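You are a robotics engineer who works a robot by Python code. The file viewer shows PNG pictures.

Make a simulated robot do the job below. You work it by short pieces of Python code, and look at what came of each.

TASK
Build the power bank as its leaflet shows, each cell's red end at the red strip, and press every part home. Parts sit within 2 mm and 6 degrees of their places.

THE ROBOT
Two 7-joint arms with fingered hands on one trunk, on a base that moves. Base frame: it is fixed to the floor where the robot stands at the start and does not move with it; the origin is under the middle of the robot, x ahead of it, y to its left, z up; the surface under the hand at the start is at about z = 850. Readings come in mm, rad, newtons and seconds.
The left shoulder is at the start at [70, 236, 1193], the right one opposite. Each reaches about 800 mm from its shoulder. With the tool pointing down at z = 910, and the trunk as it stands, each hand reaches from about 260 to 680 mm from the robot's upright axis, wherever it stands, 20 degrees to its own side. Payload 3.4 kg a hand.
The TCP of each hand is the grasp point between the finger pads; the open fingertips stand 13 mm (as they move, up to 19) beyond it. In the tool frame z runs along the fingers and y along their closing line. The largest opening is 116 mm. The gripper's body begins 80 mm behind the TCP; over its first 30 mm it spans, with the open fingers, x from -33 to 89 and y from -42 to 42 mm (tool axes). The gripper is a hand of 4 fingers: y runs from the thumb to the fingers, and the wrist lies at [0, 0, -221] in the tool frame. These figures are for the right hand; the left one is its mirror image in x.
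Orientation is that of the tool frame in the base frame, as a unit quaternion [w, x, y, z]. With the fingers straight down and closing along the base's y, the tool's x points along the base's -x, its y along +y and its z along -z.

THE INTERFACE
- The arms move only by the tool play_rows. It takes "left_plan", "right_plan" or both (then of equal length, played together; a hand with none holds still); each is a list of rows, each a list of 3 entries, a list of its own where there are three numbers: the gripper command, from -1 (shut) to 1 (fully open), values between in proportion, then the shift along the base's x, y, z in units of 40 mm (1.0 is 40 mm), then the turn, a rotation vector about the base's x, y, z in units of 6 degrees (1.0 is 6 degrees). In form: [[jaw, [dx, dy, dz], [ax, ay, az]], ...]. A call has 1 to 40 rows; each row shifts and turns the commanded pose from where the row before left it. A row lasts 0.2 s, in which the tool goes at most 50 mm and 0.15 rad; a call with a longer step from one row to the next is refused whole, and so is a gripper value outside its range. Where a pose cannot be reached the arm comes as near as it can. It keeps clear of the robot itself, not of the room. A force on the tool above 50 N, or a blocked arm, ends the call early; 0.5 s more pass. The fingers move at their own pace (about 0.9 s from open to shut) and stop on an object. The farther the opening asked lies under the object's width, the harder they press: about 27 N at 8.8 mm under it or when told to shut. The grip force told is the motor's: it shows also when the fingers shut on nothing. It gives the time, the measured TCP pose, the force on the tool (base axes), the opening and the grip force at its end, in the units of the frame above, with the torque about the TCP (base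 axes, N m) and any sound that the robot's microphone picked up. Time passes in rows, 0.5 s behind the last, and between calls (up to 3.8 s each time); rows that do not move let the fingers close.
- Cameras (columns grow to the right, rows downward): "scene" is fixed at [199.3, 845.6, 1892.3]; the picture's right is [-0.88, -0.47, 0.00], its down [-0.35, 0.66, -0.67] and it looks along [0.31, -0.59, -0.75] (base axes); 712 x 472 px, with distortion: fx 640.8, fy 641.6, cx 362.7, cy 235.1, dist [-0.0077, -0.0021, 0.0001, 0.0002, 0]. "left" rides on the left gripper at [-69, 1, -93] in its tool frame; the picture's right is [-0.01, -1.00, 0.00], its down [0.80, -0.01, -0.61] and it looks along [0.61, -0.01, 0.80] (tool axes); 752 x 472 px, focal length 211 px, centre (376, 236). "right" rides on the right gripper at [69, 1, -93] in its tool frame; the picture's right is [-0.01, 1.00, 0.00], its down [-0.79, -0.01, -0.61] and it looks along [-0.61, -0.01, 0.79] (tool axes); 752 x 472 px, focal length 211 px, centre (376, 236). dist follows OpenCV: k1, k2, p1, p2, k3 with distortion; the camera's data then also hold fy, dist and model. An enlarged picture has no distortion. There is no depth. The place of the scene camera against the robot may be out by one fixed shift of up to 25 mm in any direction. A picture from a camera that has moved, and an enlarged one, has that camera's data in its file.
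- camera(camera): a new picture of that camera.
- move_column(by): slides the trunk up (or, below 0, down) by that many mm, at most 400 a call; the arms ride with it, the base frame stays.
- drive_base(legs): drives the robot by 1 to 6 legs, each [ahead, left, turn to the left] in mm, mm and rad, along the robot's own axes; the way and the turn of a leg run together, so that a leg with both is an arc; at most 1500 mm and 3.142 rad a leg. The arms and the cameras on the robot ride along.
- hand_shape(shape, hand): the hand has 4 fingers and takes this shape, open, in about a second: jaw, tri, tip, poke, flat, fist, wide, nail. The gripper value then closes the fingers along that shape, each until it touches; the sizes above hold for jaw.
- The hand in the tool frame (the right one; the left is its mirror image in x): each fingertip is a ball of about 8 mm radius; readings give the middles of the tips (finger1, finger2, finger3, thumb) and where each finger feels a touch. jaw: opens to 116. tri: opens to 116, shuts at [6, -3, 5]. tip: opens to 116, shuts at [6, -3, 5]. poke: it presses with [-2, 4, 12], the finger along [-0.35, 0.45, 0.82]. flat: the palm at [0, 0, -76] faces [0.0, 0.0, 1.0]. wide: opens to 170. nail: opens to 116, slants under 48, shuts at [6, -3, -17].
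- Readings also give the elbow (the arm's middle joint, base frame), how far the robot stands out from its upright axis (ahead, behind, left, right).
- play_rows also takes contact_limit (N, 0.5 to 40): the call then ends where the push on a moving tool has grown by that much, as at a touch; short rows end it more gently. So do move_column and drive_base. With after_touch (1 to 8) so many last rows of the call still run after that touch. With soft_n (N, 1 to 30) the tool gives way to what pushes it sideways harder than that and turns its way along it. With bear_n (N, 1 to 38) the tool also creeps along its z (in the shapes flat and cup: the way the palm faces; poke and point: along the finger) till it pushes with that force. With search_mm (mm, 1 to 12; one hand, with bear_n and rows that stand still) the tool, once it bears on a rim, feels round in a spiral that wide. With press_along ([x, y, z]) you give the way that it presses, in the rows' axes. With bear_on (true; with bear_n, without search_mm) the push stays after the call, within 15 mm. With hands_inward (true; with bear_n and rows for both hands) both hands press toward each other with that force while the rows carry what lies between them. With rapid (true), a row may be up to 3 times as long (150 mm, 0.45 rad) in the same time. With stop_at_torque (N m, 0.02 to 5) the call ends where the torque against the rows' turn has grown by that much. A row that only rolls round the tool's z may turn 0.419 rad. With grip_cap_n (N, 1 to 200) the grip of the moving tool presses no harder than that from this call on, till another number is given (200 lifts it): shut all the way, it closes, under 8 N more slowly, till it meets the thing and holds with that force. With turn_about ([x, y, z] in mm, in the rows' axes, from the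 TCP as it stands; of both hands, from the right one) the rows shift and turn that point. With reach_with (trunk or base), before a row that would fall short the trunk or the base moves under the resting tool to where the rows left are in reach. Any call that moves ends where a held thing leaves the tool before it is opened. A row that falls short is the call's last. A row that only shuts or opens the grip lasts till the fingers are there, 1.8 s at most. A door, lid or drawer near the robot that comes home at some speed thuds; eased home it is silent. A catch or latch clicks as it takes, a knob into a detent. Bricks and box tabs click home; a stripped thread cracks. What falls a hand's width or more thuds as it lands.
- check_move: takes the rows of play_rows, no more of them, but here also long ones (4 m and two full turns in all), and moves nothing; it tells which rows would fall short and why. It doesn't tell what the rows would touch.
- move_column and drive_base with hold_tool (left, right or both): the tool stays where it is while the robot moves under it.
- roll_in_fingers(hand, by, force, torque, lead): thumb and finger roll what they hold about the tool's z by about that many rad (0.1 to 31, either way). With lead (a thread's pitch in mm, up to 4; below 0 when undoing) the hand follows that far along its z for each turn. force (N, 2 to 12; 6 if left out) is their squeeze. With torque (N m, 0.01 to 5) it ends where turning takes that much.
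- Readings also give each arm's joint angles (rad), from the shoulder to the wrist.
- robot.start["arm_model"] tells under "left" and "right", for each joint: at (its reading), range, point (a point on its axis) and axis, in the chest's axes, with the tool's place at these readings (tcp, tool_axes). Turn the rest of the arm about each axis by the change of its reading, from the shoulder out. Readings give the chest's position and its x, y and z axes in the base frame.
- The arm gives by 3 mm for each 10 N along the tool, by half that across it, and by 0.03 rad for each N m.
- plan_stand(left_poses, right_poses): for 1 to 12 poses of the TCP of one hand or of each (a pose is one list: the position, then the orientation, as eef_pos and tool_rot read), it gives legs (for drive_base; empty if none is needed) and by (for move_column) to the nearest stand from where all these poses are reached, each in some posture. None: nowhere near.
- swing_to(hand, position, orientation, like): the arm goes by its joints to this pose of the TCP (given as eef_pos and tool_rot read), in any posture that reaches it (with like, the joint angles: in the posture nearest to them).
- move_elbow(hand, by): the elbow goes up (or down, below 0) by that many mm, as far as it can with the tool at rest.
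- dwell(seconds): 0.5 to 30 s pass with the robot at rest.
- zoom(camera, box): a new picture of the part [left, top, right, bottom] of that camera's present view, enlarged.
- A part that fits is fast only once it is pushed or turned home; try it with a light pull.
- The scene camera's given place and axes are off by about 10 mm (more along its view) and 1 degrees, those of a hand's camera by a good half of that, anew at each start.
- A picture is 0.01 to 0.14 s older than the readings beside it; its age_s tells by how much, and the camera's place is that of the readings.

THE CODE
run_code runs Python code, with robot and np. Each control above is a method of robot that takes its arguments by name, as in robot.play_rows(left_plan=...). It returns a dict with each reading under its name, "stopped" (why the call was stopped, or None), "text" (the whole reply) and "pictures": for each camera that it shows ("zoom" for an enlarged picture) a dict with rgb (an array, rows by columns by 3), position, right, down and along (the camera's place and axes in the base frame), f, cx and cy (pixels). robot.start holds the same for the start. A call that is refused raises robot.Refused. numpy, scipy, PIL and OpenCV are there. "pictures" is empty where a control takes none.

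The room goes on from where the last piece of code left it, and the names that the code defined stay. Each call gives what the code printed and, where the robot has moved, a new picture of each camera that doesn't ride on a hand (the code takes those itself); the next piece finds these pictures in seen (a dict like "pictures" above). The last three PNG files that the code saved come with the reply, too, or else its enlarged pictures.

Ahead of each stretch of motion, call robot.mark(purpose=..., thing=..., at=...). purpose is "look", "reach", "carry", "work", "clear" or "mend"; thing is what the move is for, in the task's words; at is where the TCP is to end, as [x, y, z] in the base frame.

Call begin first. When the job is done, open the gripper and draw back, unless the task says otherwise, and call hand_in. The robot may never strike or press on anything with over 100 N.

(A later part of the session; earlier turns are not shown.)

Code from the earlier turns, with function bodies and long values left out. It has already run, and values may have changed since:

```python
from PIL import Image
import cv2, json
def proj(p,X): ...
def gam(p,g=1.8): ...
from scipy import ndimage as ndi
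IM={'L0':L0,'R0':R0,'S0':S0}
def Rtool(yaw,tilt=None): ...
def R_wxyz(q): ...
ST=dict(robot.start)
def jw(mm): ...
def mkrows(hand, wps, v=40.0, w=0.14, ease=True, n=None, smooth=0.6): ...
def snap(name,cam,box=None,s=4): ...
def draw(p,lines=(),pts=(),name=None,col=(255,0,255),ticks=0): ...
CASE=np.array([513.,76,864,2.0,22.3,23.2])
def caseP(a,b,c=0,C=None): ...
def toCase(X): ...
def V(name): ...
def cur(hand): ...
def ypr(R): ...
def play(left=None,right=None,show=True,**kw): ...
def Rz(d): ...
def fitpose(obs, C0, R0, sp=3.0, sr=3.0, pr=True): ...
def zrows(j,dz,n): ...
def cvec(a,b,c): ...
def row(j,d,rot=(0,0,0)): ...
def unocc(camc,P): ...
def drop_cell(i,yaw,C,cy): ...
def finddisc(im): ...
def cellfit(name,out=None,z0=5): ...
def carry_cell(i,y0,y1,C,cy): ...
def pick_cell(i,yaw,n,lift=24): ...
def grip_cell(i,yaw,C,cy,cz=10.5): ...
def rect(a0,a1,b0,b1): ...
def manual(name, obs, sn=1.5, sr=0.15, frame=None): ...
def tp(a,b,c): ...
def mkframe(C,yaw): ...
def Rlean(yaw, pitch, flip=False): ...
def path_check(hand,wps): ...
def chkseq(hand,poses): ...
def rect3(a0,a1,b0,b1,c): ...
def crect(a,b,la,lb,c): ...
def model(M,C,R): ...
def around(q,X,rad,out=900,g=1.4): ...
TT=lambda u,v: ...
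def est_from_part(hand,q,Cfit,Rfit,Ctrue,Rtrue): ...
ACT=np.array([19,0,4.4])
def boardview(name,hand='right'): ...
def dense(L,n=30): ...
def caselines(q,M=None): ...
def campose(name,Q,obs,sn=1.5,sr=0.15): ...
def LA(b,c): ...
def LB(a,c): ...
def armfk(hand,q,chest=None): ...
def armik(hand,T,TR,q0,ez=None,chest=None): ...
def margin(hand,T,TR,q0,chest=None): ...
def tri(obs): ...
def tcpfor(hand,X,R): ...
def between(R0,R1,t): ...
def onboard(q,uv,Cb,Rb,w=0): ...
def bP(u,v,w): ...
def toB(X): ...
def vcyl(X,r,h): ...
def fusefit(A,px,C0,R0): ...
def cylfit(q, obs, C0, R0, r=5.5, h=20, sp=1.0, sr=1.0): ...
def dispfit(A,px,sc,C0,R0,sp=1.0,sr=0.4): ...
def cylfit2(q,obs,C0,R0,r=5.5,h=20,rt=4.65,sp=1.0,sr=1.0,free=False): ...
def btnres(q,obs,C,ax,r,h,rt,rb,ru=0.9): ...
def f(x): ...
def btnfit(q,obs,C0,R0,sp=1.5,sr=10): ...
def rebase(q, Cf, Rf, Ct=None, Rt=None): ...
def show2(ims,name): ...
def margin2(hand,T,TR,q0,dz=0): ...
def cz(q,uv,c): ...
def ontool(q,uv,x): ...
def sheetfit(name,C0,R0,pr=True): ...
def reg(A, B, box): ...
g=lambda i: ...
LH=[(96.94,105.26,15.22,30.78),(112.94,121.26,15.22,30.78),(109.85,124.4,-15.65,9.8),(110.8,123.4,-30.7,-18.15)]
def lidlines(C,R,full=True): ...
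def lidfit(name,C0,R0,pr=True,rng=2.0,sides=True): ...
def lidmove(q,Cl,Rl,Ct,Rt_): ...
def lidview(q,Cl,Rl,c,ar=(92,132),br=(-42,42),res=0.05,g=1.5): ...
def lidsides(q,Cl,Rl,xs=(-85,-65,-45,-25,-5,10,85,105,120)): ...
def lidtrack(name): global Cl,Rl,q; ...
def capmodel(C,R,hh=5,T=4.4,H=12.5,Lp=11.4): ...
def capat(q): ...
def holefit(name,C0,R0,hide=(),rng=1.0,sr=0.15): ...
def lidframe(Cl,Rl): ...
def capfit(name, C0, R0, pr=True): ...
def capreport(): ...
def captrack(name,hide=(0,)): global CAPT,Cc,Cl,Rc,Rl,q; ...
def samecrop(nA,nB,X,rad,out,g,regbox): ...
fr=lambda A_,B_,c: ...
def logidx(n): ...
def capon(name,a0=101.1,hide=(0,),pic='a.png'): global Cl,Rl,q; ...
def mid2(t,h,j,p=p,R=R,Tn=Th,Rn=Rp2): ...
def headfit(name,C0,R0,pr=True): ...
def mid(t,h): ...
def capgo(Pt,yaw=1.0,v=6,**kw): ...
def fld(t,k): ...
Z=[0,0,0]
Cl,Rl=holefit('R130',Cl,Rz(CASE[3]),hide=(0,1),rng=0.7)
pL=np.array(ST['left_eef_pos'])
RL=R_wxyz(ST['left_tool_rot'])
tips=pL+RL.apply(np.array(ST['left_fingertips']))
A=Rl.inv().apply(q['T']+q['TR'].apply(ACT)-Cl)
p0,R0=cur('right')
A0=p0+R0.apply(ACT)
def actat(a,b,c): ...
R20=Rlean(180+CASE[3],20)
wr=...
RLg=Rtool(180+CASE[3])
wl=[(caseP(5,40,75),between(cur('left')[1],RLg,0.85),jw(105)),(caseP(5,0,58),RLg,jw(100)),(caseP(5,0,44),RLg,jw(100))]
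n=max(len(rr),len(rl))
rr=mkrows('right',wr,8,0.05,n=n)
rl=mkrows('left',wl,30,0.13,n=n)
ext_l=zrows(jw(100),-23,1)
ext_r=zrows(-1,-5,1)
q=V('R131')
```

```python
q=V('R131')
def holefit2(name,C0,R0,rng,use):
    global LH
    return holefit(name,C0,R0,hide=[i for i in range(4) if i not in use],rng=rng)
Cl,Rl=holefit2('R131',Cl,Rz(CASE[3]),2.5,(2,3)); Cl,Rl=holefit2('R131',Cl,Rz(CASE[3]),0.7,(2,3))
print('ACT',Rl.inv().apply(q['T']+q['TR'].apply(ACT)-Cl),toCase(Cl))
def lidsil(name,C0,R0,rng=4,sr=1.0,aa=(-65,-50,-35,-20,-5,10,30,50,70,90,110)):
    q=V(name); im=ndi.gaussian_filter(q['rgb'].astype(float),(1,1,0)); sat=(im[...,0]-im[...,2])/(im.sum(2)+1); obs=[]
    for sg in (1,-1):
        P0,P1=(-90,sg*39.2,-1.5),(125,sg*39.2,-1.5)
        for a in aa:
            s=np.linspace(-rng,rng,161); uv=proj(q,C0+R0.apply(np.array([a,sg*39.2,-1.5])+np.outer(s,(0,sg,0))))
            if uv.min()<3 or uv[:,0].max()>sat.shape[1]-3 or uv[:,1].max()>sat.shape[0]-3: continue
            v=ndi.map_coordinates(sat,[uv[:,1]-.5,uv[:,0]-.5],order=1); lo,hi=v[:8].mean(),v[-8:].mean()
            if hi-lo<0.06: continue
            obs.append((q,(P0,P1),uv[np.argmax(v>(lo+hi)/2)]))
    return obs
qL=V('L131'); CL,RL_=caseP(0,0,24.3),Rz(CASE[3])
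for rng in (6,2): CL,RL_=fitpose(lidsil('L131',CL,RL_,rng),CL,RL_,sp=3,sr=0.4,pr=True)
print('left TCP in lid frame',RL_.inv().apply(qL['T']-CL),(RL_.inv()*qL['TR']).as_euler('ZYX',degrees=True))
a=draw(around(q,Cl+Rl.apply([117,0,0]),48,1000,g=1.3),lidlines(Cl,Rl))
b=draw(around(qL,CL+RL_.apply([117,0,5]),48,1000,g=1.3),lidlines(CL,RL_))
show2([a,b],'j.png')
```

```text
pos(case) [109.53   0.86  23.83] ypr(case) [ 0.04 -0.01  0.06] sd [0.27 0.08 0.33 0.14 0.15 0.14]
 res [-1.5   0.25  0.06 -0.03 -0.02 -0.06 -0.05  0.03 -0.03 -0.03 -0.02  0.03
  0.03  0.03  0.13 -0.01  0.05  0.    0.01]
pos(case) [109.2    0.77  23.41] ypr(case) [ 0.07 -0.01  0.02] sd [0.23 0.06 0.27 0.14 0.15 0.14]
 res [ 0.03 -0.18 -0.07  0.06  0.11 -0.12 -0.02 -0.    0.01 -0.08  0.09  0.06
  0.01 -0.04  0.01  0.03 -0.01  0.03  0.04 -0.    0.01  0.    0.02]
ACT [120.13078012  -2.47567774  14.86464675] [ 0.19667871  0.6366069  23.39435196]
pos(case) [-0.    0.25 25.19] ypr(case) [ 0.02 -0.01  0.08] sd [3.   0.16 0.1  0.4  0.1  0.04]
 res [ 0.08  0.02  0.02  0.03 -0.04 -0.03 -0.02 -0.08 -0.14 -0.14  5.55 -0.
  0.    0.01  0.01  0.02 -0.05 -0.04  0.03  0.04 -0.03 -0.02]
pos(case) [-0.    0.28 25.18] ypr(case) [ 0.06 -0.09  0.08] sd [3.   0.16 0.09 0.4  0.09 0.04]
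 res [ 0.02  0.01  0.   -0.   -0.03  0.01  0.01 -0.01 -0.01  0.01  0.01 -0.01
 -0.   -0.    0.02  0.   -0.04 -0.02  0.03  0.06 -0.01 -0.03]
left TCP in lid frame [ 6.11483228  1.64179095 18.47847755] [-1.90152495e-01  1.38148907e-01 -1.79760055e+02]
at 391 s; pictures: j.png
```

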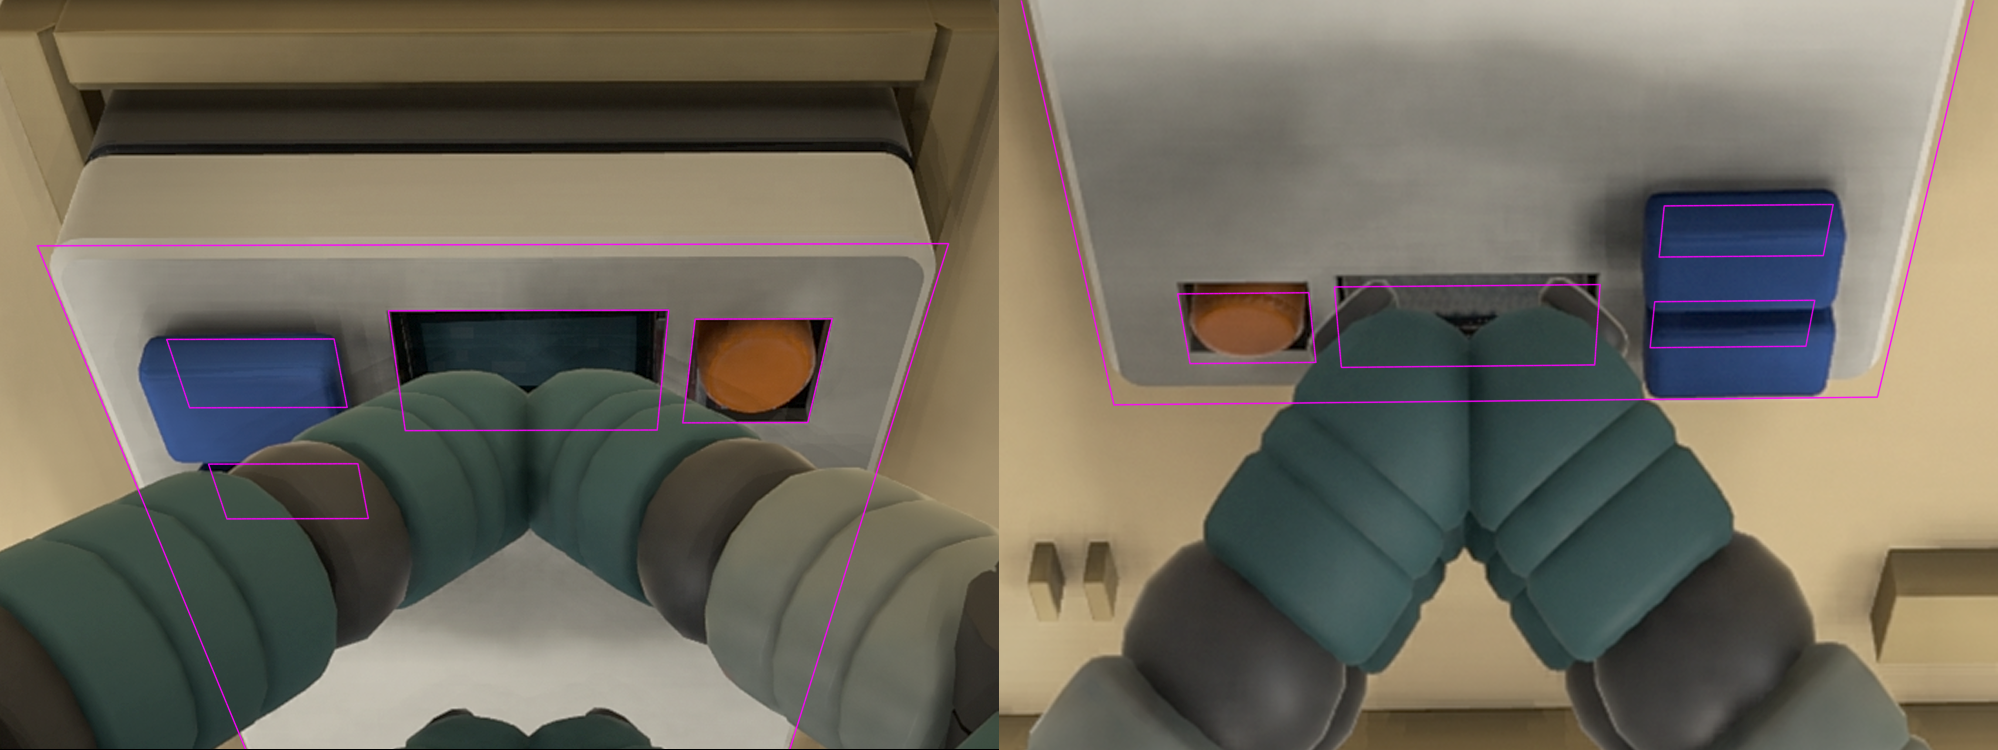

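```python
pl,RlL=cur('left'); pr_,Rr=cur('right')
robot.mark(purpose='mend',thing='lid',at=[float(x) for x in pl+cvec(0,-2,-21)])
rl=[row(jw(96),cvec(0,-1.2,-3),Z),row(jw(92),cvec(0,-0.8,-6),Z),row(jw(90),cvec(0,0,-6),Z),row(jw(90),cvec(0,0,-4),Z),row(jw(90),cvec(0,0,-2),Z)]
rr=[row(-1,cvec(-0.9,-0.3,0),Z),row(-1,cvec(-0.7,-0.3,-0.5),Z),row(-1,cvec(0,0,-1.2),Z),row(-1,cvec(0,0,-1.2),Z),row(-1,cvec(0,0,-1.0),Z)]
r=play(left=rl,right=rr,contact_limit=4)
if not r.get('stopped'):
    r=play(left=[row(jw(84),Z,Z),row(jw(78),Z,Z),row(jw(68),Z,Z),row(-1,Z,Z),row(-1,Z,Z),row(-1,Z,Z)],grip_cap_n=22)
snap('R132','right'); snap('L132','left')
q=V('R132'); Cl,Rl=holefit2('R132',Cl,Rz(CASE[3]),2.5,(2,3)); Cl,Rl=holefit2('R132',Cl,Rz(CASE[3]),0.7,(2,3))
print('ACT',Rl.inv().apply(q['T']+q['TR'].apply(ACT)-Cl),toCase(Cl))
qL=V('L132')
a=draw(around(q,Cl+Rl.apply([117,0,0]),48,900,g=1.3),lidlines(Cl,Rl))
show2([a,around(qL,caseP(60,0,24),75,900)['rgb']],'j.png')
```

```text
t=392.3 stopped=None
  left pos [518.0, 79.0, 884.1] ypr [-1.7828e+02 -1.1000e-01 -2.3000e-01] F [0.3, 0.3, 0.0] M [0.0, -0.03, -0.02] open 89.5 grip 0.2 elbow [448.8, 330.6, 1263.2]
  right pos [613.0, 79.0, 905.9] ypr [-177.82  -20.04    0.2 ] F [0.6, -0.5, -0.1] M [0.0, 0.01, 0.03] open 0.0 grip 7.5 elbow [501.9, -157.9, 1097.2]
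  * left joints allow a turn about the tool's z of : [6.109, -0.524]
  * right joints allow a turn about the tool's z of : [3.491, -2.443]
  est left [517.2  77.6 884.5] case [ 5. -2. 23.] reading in case [ 5.9 -0.7 22.6]
  est right [612.6  79.  907.8] case [100.4  -3.8  46.4] reading in case [100.8  -3.9  44.4]
t=394.0 stopped=None
  left pos [518.0, 79.5, 883.8] ypr [-1.7828e+02  0.0000e+00 -1.1000e-01] F [0.7, 3.4, 0.6] M [0.0, -0.03, 0.01] open 73.4 grip 22.3 elbow [448.8, 330.6, 1263.2]
  right pos [613.4, 81.0, 907.4] ypr [-177.85  -20.04    0.32] F [0.2, -0.6, -0.3] M [-0.01, -0.01, -0.02] open 0.0 grip 7.7 elbow [501.9, -157.9, 1097.2]
  * left_mean force : [0.01, 1.12, 0.12]
  * left_touch : [[-19.8, 39.0, 5.5], [19.1, 38.5, 4.3], [18.8, -39.6, 5.8], [-18.2, -40.4, 4.0]]
  * right_mean force : [0.11, 0.11, -0.04]
  * left joints allow a turn about the tool's z of : [6.109, -0.524]
  est left [517.2  77.6 884.5] case [ 5. -2. 23.] reading in case [ 5.9 -0.2 22.3]
pos(case) [108.94   1.4   24.28] ypr(case) [ 0.03 -0.01  0.05] sd [0.25 0.08 0.29 0.14 0.15 0.14]
 res [ 2.36 -0.44  0.17 -0.01 -0.04 -0.03 -0.03 -0.02 -0.05 -0.05 -0.04 -0.04
 -0.05  0.01  0.02  0.09  0.    0.01  0.01  0.01]
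pos(case) [108.72   1.36  23.98] ypr(case) [ 0.06 -0.01  0.04] sd [0.27 0.08 0.32 0.14 0.15 0.14]
 res [ 0.   -0.01  0.16 -0.16  0.    0.01 -0.07 -0.06  0.01 -0.02  0.02  0.04
 -0.01  0.01 -0.04  0.07 -0.01  0.01  0.03  0.03]
ACT [118.50538903  -2.33607671  11.0236804 ] [-0.28174233  1.24931308 23.95358495]
at 394 s; pictures: scene, j.png
```

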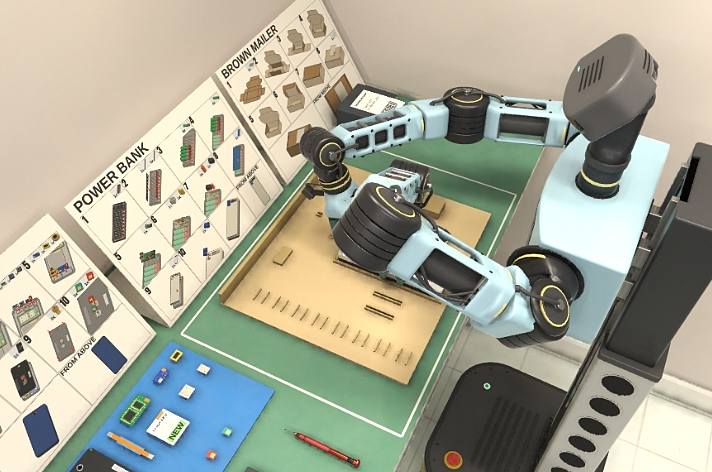

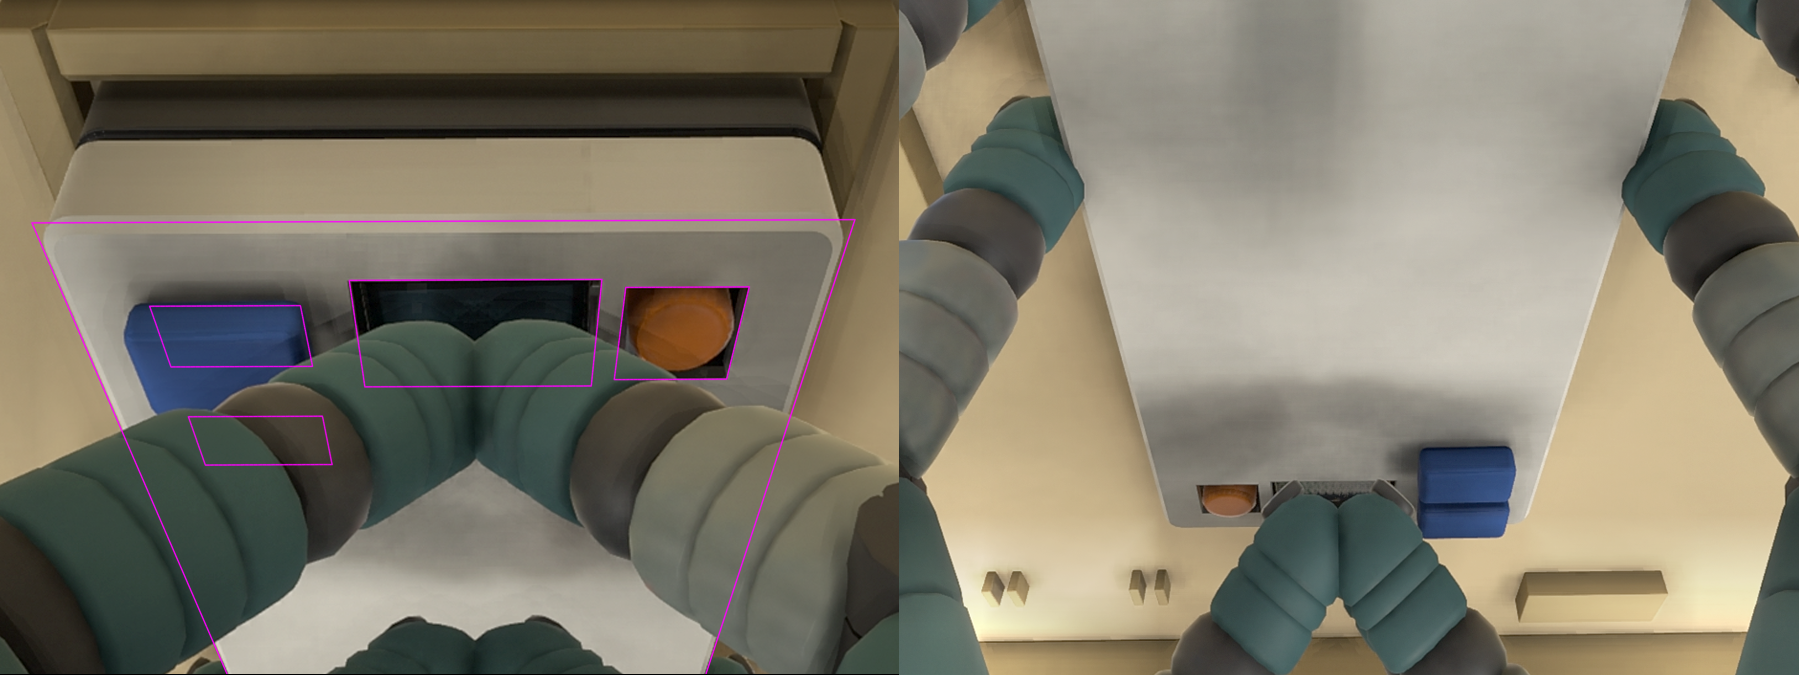

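```python
pr_,Rr=cur('right')
robot.mark(purpose='mend',thing='display, held down',at=[float(x) for x in pr_+cvec(0,-0.5,-1.5)])
rr=[row(-1,cvec(0,-0.5,-0.8),Z)]+zrows(-1,-5.2,3)+[row(-1,Z,Z)]*3
rl=[row(-1,cvec(0,0.7,0),Z)]+[row(-1,Z,Z)]*6
r=play(left=rl,right=rr)
snap('R133','right'); snap('L133','left')
q=V('R133'); Cl,Rl=holefit2('R133',Cl,Rz(CASE[3]),2.5,(2,3)); Cl,Rl=holefit2('R133',Cl,Rz(CASE[3]),0.7,(2,3))
print('ACT',Rl.inv().apply(q['T']+q['TR'].apply(ACT)-Cl),toCase(Cl))
qL=V('L133')
a=draw(around(q,Cl+Rl.apply([117,0,0]),48,900,g=1.3),lidlines(Cl,Rl))
show2([a,around(qL,caseP(112,0,24),42,900)['rgb']],'j.png')
```

```text
t=395.5 stopped=None
  left pos [517.9, 79.5, 883.7] ypr [-1.7828e+02  0.0000e+00 -1.1000e-01] F [1.3, 0.2, 0.6] M [-0.03, 0.0, 0.03] open 73.4 grip 22.1 elbow [448.8, 330.6, 1263.2]
  right pos [613.9, 78.5, 905.0] ypr [-177.83  -19.59    0.21] F [0.0, -0.7, 9.3] M [0.01, -0.16, 0.01] open 0.0 grip 7.6 elbow [501.0, -162.2, 1094.9]
  * left_mean force : [1.29, 0.59, 0.52]
  * left_touch : [[-18.4, 39.0, 4.7], [19.3, 38.6, 4.9], [18.8, -40.6, 5.4], [-18.4, -40.6, 4.0]]
  * right_mean force : [0.99, 0.15, 8.75]
  * left joints allow a turn about the tool's z of : [6.109, -0.524]
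  * right joints allow a turn about the tool's z of : [3.491, -2.443]
  est left [517.2  78.3 884.5] case [ 5.  -1.3 23. ] reading in case [ 5.8 -0.2 22.2]
  est right [612.6  78.5 901.8] case [100.4  -4.3  40.4] reading in case [101.7  -4.4  43.5]
pos(case) [109.54   0.91  24.37] ypr(case) [ 0.02 -0.    0.06] sd [0.27 0.09 0.32 0.15 0.15 0.14]
 res [ 1.42 -0.   -2.01  0.3  -0.    0.   -0.04 -0.04 -0.03 -0.07 -0.07 -0.01
 -0.07  0.04  0.04  0.04 -0.  ]
pos(case) [109.38   0.9   24.14] ypr(case) [ 0.04 -0.    0.02] sd [0.28 0.08 0.33 0.14 0.15 0.14]
 res [ 0.01  0.21 -0.16 -0.04 -0.03 -0.01 -0.01  0.04  0.02 -0.02  0.03 -0.04
 -0.06  0.1   0.01 -0.01 -0.  ]
ACT [117.87706877  -4.45549651   8.30924711] [ 0.37701602  0.81268606 24.14082942]
at 396 s; pictures: scene, j.png
```

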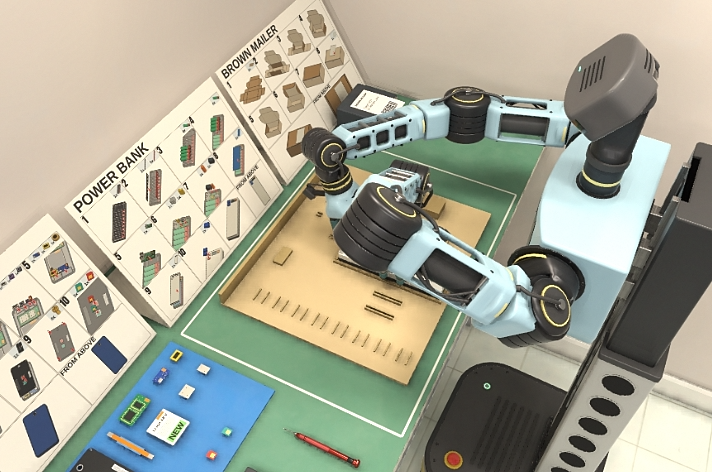

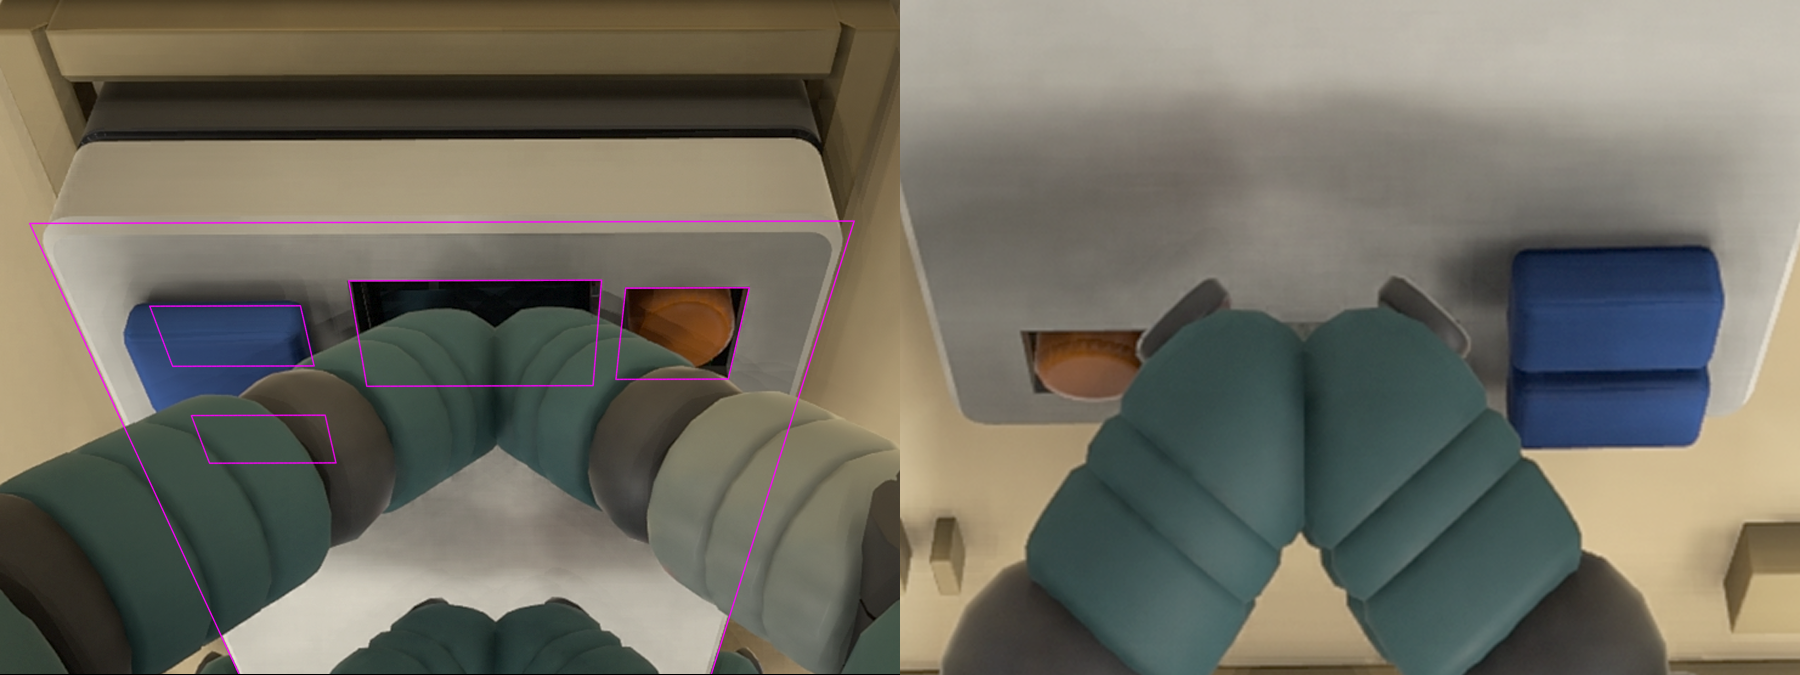

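```python
LHOME=cur('left'); LHOME_READ=(np.array(ST['left_eef_pos']),R_wxyz(ST['left_tool_rot']))
robot.mark(purpose='mend',thing='lid',at=[float(x) for x in LHOME[0]+[0,0,4]])
r=play(left=zrows(-1,4,5)+[row(-1,Z,Z)]*2)
snap('R134','right'); snap('L134','left')
q=V('R134'); qL=V('L134')
show2([around(q,Cl+Rl.apply([117,0,0]),48,900,g=1.3)['rgb'],around(qL,caseP(112,0,24),42,900)['rgb']],'j.png')
```

```text
t=397.0 stopped=None
  left pos [517.7, 80.6, 885.6] ypr [-1.7828e+02 -1.1000e-01 -1.2000e-01] F [1.8, -0.7, -7.6] M [-0.06, 0.06, 0.0] open 73.4 grip 21.7 elbow [447.6, 331.1, 1261.7]
  right pos [614.2, 78.5, 905.2] ypr [-177.83  -19.7     0.2 ] F [0.4, -0.1, 9.6] M [0.02, -0.16, -0.03] open 0.0 grip 7.9 elbow [501.0, -162.2, 1094.9]
  * left_mean force : [1.69, -0.03, -7.36]
  * left_touch : [[-18.6, 38.8, 4.6], [18.7, 38.2, 4.7], [19.0, -40.0, 5.1], [-19.0, -39.4, 3.5]]
  * right_mean force : [-0.22, -0.88, 9.41]
  * left joints allow a turn about the tool's z of : [6.109, -0.524]
  est left [517.2  78.3 888.5] case [ 5.  -1.3 27. ] reading in case [ 5.6  0.9 24.1]
at 397 s; pictures: scene, j.png
```

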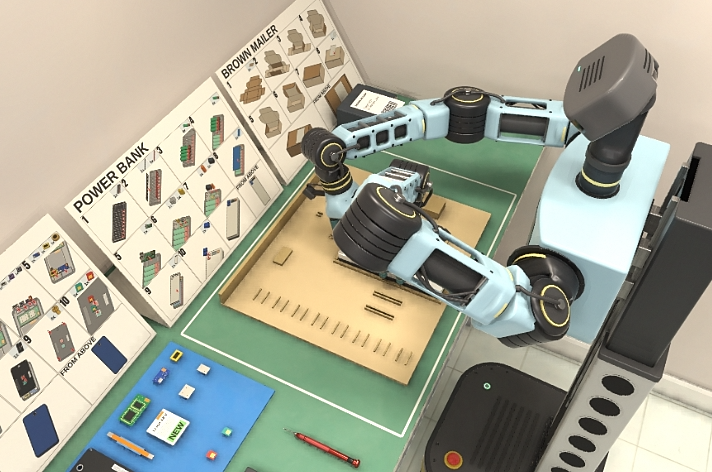

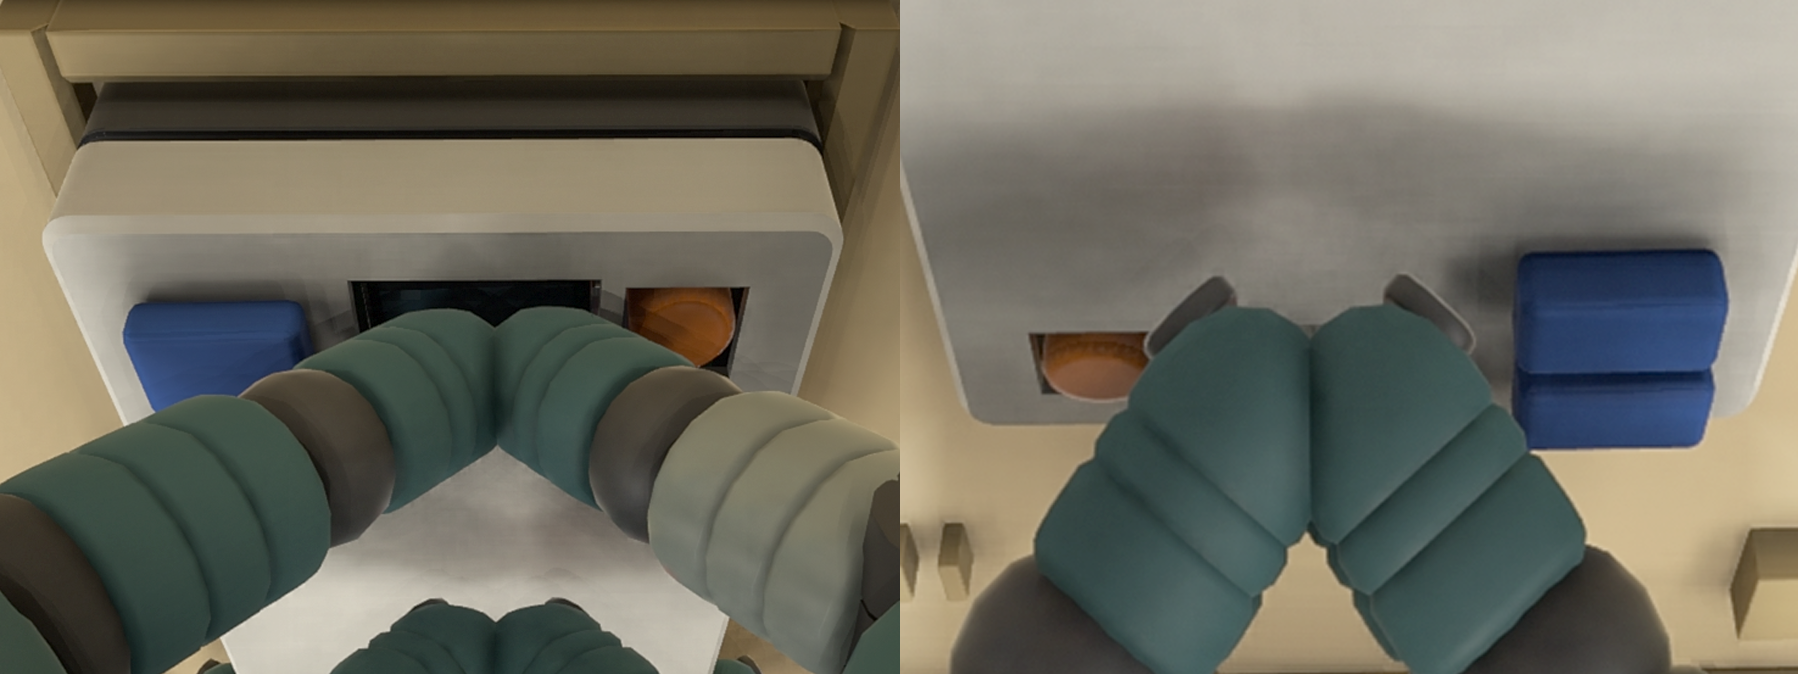

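```python
qa,qb=V('R133'),V('R134')
uv=proj(qa,caseP(-96,0,24)); print(uv)
u,v=int(uv[0]),int(uv[1])
ca=qa['rgb'][v-90:v+60,u-170:u+170]; cb=qb['rgb'][v-90:v+60,u-170:u+170]
show2([cv2.resize(ca,None,fx=2.5,fy=2.5),cv2.resize(cb,None,fx=2.5,fy=2.5)],'j.png')
for qq in (qa,qb):
    col=qq['rgb'][v-40:v+40,u+20:u+60].astype(float).mean((1,2)); g=np.abs(np.gradient(col)); k=np.argmax(g); print(v-40+ (g[k-2:k+3]*np.arange(k-2,k+3)).sum()/g[k-2:k+3].sum())
print(proj(qa,caseP(-96,0,25))-uv)
```

```text
[1486.495658   1201.17203947]
1201.1062778508924
1207.6452067882979
[-0.02969847  2.94652256]
at 397 s; pictures: j.png
```

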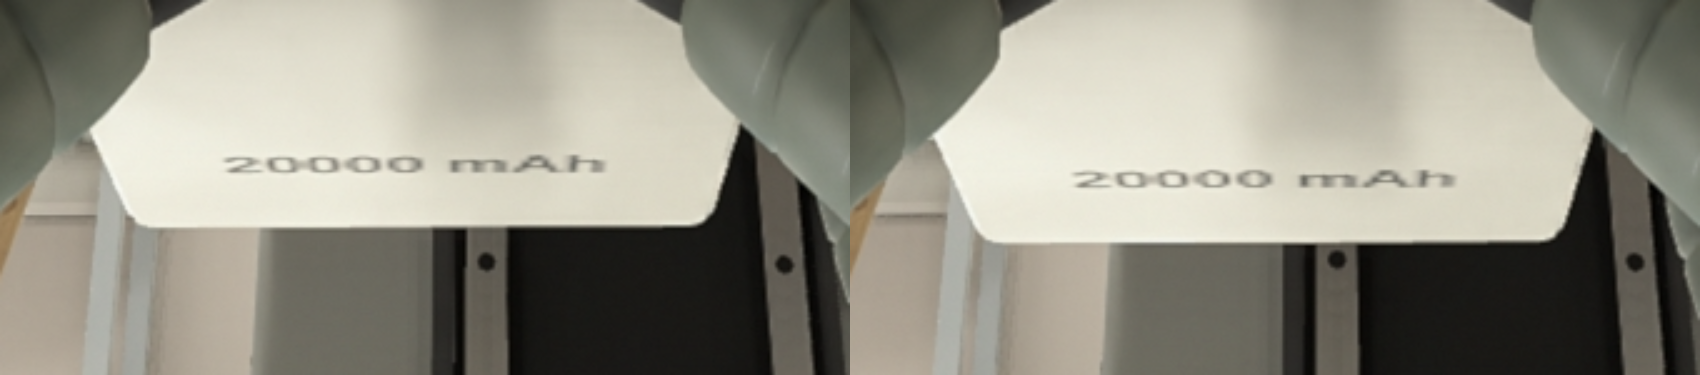

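```python
snap('S41','scene',box=[320,220,470,320],s=6)
print(V('S41')['rgb'].shape, V('S40')['rgb'].shape)
A1=around(V('S41'),caseP(-40,40,12),75,1300)['rgb']
try: A0=around(V('S40'),caseP(-40,40,12),75,1300)['rgb']
except Exception as e: print(e); A0=A1
Image.fromarray(np.vstack([A0[200:-200],A1[200:-200]])).save('j.png')
```

```text
(600, 900, 3) (1092, 750, 3)
at 397 s; pictures: j.png
```

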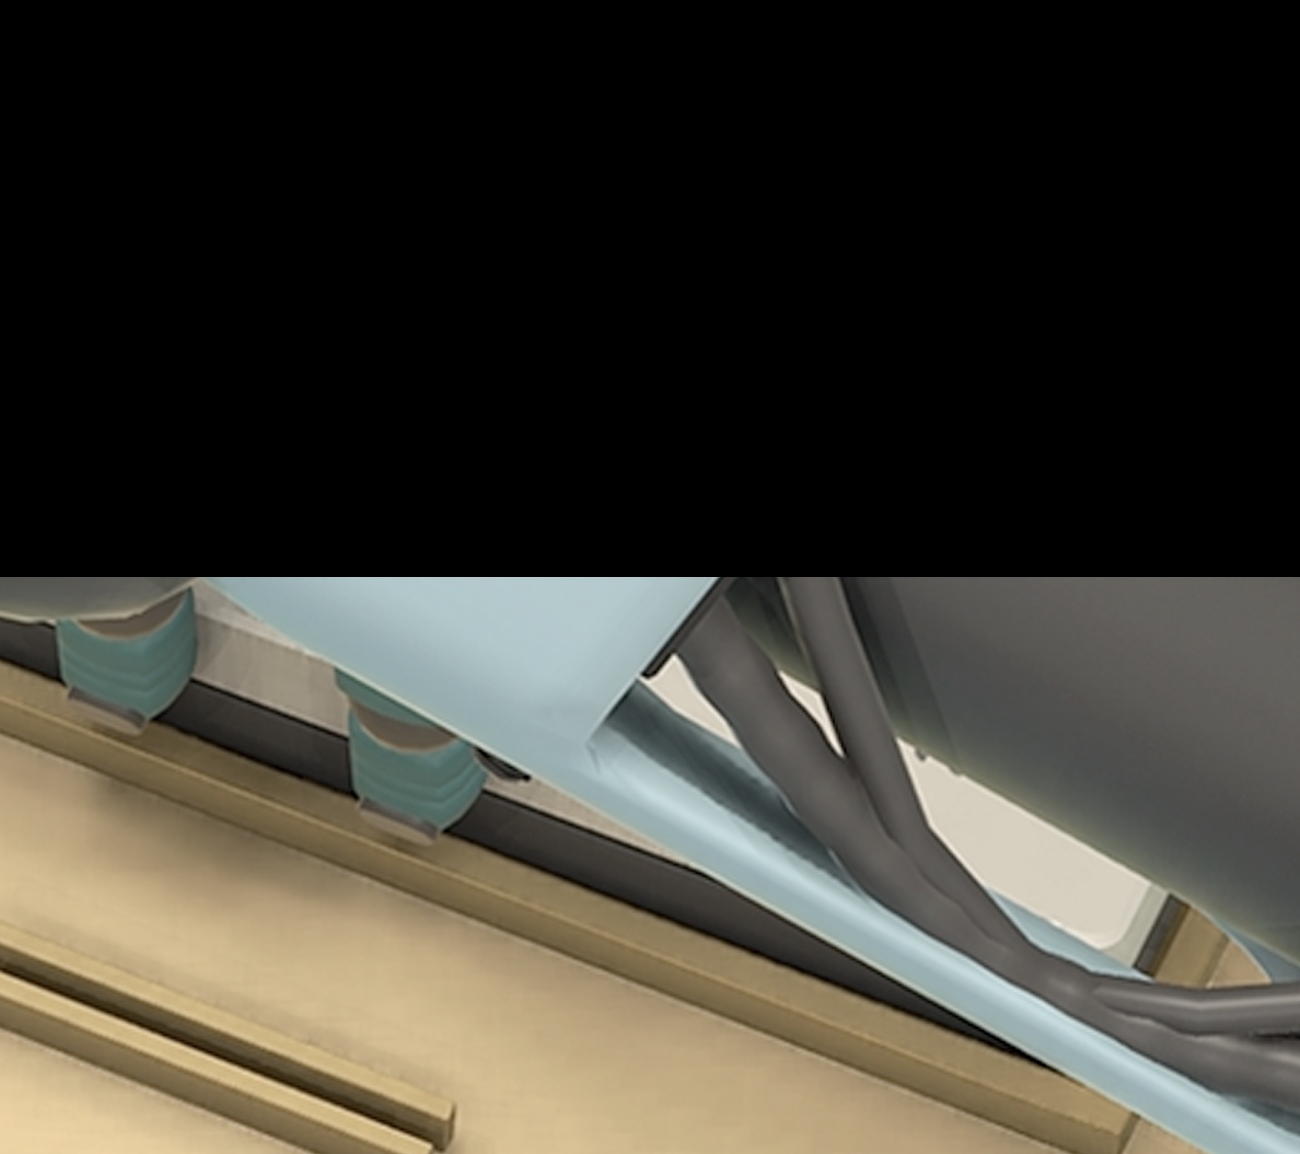

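```python
qa,qb=V('R133'),V('R134')
u0,v0=proj(qa,caseP(131,0,24)); u0=int(u0); v0=int(v0)
def prof(qq,u1,u2): return qq['rgb'][v0-260:v0+120,u1:u2].astype(float).mean((1,2))
import matplotlib; matplotlib.use('Agg'); import matplotlib.pyplot as plt
for (u1,u2) in ((u0-200,u0-100),(u0-50,u0+50),(u0+120,u0+220)):
    A_,B_=prof(qa,u1,u2),prof(qb,u1,u2); ga,gb=np.abs(np.gradient(A_)),np.abs(np.gradient(B_))
    pk=[k for k in range(5,len(ga)-5) if ga[k]==ga[k-4:k+5].max() and ga[k]>2.5]
    out=[]
    for k in pk:
        w=np.arange(k-3,k+4); out.append((k-260,round(float((gb[w]**2*w).sum()/(gb[w]**2).sum()-(ga[w]**2*w).sum()/(ga[w]**2).sum()),2)))
    print(out)
for nm,X in (('lid top front',(131,0,24)),('seam',(131,0,12)),('nest',(137,0,4))):
    P=proj(qa,caseP(*X)); print(nm,P[1]-v0,'per +1a',(proj(qa,caseP(X[0]+1,X[1],X[2]))-P)[1],'per +1c',(proj(qa,caseP(X[0],X[1],X[2]+1))-P)[1])
show2([qa['rgb'][v0-260:v0+120,u0-450:u0+450],qb['rgb'][v0-260:v0+120,u0-450:u0+450]],'j.png')
```

```text
Traceback (most recent call last):
  File "code306", line 4, in <module>
    import matplotlib; matplotlib.use('Agg'); import matplotlib.pyplot as plt
    ^^^^^^^^^^^^^^^^^
ModuleNotFoundError: No module named 'matplotlib'
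at 397 s; pictures: none, as the robot has not moved
```

```python
for (u1,u2) in ((u0-200,u0-100),(u0-50,u0+50),(u0+120,u0+220)):
    A_,B_=prof(qa,u1,u2),prof(qb,u1,u2); ga,gb=np.abs(np.gradient(A_)),np.abs(np.gradient(B_))
    pk=[k for k in range(5,len(ga)-5) if ga[k]==ga[k-4:k+5].max() and ga[k]>2.5]
    out=[]
    for k in pk:
        w=np.arange(k-3,k+4); out.append((k-260,round(float((gb[w]**2*w).sum()/(gb[w]**2).sum()-(ga[w]**2*w).sum()/(ga[w]**2).sum()),2)))
    print(out)
for nm,X in (('lid top front',(131,0,24)),('seam',(131,0,12)),('nest',(137,0,4))):
    P=proj(qa,caseP(*X)); print(nm,P[1]-v0,'per +1a',(proj(qa,caseP(X[0]+1,X[1],X[2]))-P)[1],'per +1c',(proj(qa,caseP(X[0],X[1],X[2]+1))-P)[1])
show2([qa['rgb'][v0-260:v0+120,u0-450:u0+450],qb['rgb'][v0-260:v0+120,u0-450:u0+450]],'j.png')
```

```text
[(-201, 0.26), (-190, 1.34), (-163, 1.41), (-125, 1.38), (-103, 1.09), (-79, 0.82), (-71, 0.85), (-9, -0.02), (6, -0.34), (44, 0.03), (56, -0.05), (61, -0.03)]
[(-205, 0.51), (-191, 1.0), (-184, 0.46), (-162, 1.24), (-125, 1.51), (-104, 1.15), (-80, 0.74), (-72, 0.79), (-9, -0.59), (6, -0.09), (45, 0.0), (68, 0.2), (75, 0.25)]
[(-202, -0.14), (-191, 0.64), (-184, 0.11), (-162, 1.09), (-126, 1.27), (-120, -0.96), (-104, 0.84), (-80, 0.63), (-72, 0.59), (5, -0.28), (50, 0.11)]
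lid top front 0.3554018619327053 per +1a -7.460582993229082 per +1c 5.473400534408825
seam -60.85696304806538 per +1a -7.481615215597685 per +1c 4.80583907769369
nest -144.14155401069831 per +1a -8.20329728300419 per +1c 4.394655454851147
at 397 s; pictures: j.png
```

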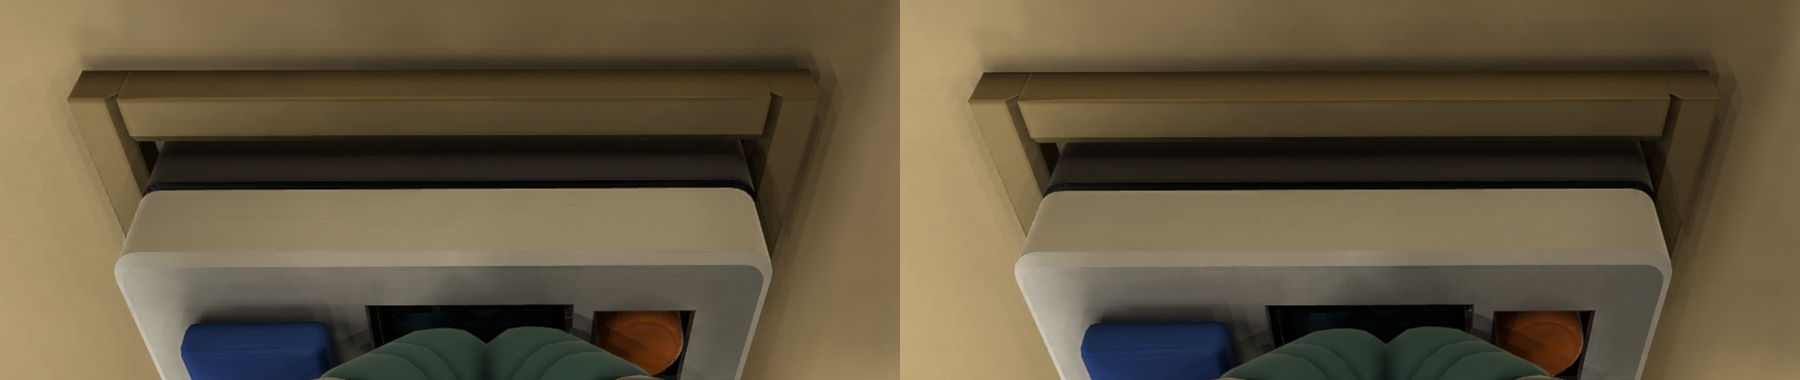

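```python
p0,R0=cur('right'); A0=p0+R0.apply(ACT)   # commanded, 5 mm under contact
pl,RlL=cur('left')
for lean,ap in ((45,75),(40,70),(35,60),(35,70),(30,55)):
    Rn=Rlean(180+CASE[3],lean)
    wr=[(tcpfor('right',A0+cvec(0,0,8),R0),R0,-1),(tcpfor('right',A0+cvec(1,1,8),Rn),Rn,-1),(tcpfor('right',A0+cvec(1,1,0),Rn),Rn,-1)]
    wl=[(pl+cvec(0,0,-4),None,-1),(pl+cvec(0,0,-4),None,jw(88)),(pl+cvec(ap-5,0,-4),None,jw(88))]
    rr=mkrows('right',wr,10,0.1,n=12); rl=mkrows('left',wl,20,0.1,n=12)
    print(lean,ap,robot.check_move(left_plan=rl,right_plan=rr)['text'],'\n')
print(robot.start['arm_model']['right']['range'],ST['right_joint angles'],ST['left_joint angles'])
```

```text
45 75 right hand would fall short: row 7, 8, 9 (row 7: joint 2, 6 at its end (1 is at the shoulder); short by 2.0 mm and 0.052 rad; no clear posture reaches the last pose from here; it does with the base 71.0 mm ahead and 71.0 to the left; it does with the tool turned by [0.279, -0.367, -0.262] rad about the base axes; with reach_with the robot looks for a place from which the rows are in reach)
left fingertips at the last pose, as now bent (base frame): [[570.0, 37.0, 879.0], [608.0, 39.0, 879.0], [605.0, 128.0, 879.0], [568.0, 125.0, 879.0]]
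right fingertips at the last pose, as now bent (base frame): [[630.0, 75.0, 890.0], [604.0, 75.0, 917.0], [604.0, 86.0, 917.0], [629.0, 86.0, 891.0]] 

40 70 every row is in reach
left fingertips at the last pose, as now bent (base frame): [[565.0, 37.0, 879.0], [603.0, 38.0, 879.0], [600.0, 127.0, 879.0], [562.0, 125.0, 879.0]]
right fingertips at the last pose, as now bent (base frame): [[630.0, 75.0, 890.0], [602.0, 75.0, 915.0], [602.0, 86.0, 915.0], [629.0, 86.0, 891.0]] 

35 60 every row is in reach
left fingertips at the last pose, as now bent (base frame): [[555.0, 37.0, 879.0], [593.0, 38.0, 879.0], [590.0, 127.0, 879.0], [552.0, 125.0, 879.0]]
right fingertips at the last pose, as now bent (base frame): [[630.0, 75.0, 890.0], [600.0, 74.0, 913.0], [599.0, 85.0, 913.0], [629.0, 86.0, 891.0]] 

35 70 every row is in reach
left fingertips at the last pose, as now bent (base frame): [[565.0, 37.0, 879.0], [603.0, 38.0, 879.0], [600.0, 127.0, 879.0], [562.0, 125.0, 879.0]]
right fingertips at the last pose, as now bent (base frame): [[630.0, 75.0, 890.0], [600.0, 74.0, 913.0], [599.0, 85.0, 913.0], [629.0, 86.0, 891.0]] 

30 55 every row is in reach
left fingertips at the last pose, as now bent (base frame): [[550.0, 37.0, 879.0], [588.0, 38.0, 879.0], [585.0, 127.0, 879.0], [547.0, 125.0, 879.0]]
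right fingertips at the last pose, as now bent (base frame): [[630.0, 75.0, 890.0], [598.0, 74.0, 910.0], [597.0, 85.0, 910.0], [629.0, 86.0, 891.0]] 

[[-1.15192, 2.96706], [-0.40143, 2.56563], [-2.56563, 2.56563], [0.03491, 2.51327], [-2.86234, 2.86234], [-2.00713, 2.00713], [-3.00197, 3.00197]] [1.497, -0.131, -1.419, 0.904, -1.438, 1.838, -0.541] [2.267, 0.393, -2.22, 2.145, -1.138, 0.997, 3.012]
at 397 s; pictures: scene
```

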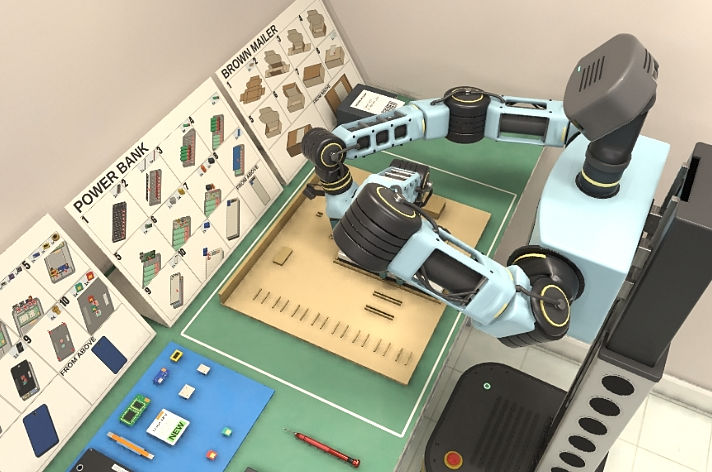

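```python
qq=V('L130'); TT=V('R130')['T']; TR=V('R130')['TR']
for y in (-30,0):
    xs=np.arange(-100,130,0.3); zs=np.arange(-230,30,0.3); X,Zz=np.meshgrid(xs,zs)
    P=TT+TR.apply(np.stack([X,np.full_like(X,y),Zz],-1).reshape(-1,3)); uv=proj(qq,P).reshape(X.shape+(2,)).astype(np.float32)-0.5
    im=gam(cv2.remap(qq['rgb'],uv[...,0],uv[...,1],cv2.INTER_LINEAR),1.4).copy()
    for x in range(-100,130,20): u=int((x+100)/0.3); cv2.line(im,(u,0),(u,im.shape[0]),(255,255,0),1); cv2.putText(im,str(x),(u+2,12),0,0.4,(255,0,0))
    for z in range(-220,30,20): v=int((z+230)/0.3); cv2.line(im,(0,v),(im.shape[1],v),(255,255,0),1); cv2.putText(im,str(z),(2,v-2),0,0.4,(255,0,0))
    if y==-30: i0=im
show2([i0,im],'j.png')
for lean,ap in ((20,95),(20,70),(20,50),(38,80),(38,90)):
    Rn=Rlean(180+CASE[3],lean)
    wr=[(tcpfor('right',A0+cvec(0,0,8),R0),R0,-1),(tcpfor('right',A0+cvec(1,1,8),Rn),Rn,-1),(tcpfor('right',A0+cvec(1,1,0),Rn),Rn,-1)]
    wl=[(pl+cvec(0,0,-4),None,-1),(pl+cvec(0,0,-4),None,jw(88)),(pl+cvec(ap-5,0,-4),None,jw(88))]
    rr=mkrows('right',wr,10,0.1,n=12); rl=mkrows('left',wl,20,0.1,n=12)
    print(lean,ap,robot.check_move(left_plan=rl,right_plan=rr)['text'].split('\n')[0][:300],'\n')
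```

```text
20 95 left hand would fall short: row 11 (row 11: the arm would meet the other arm; short by 5.0 mm and 0.0 rad; the last pose is in reach with the trunk moved by -300.0 mm; with reach_with the robot looks for a place from which the rows are in reach) 

20 70 every row is in reach 

20 50 every row is in reach 

38 80 every row is in reach 

38 90 every row is in reach
at 397 s; pictures: scene, j.png
```

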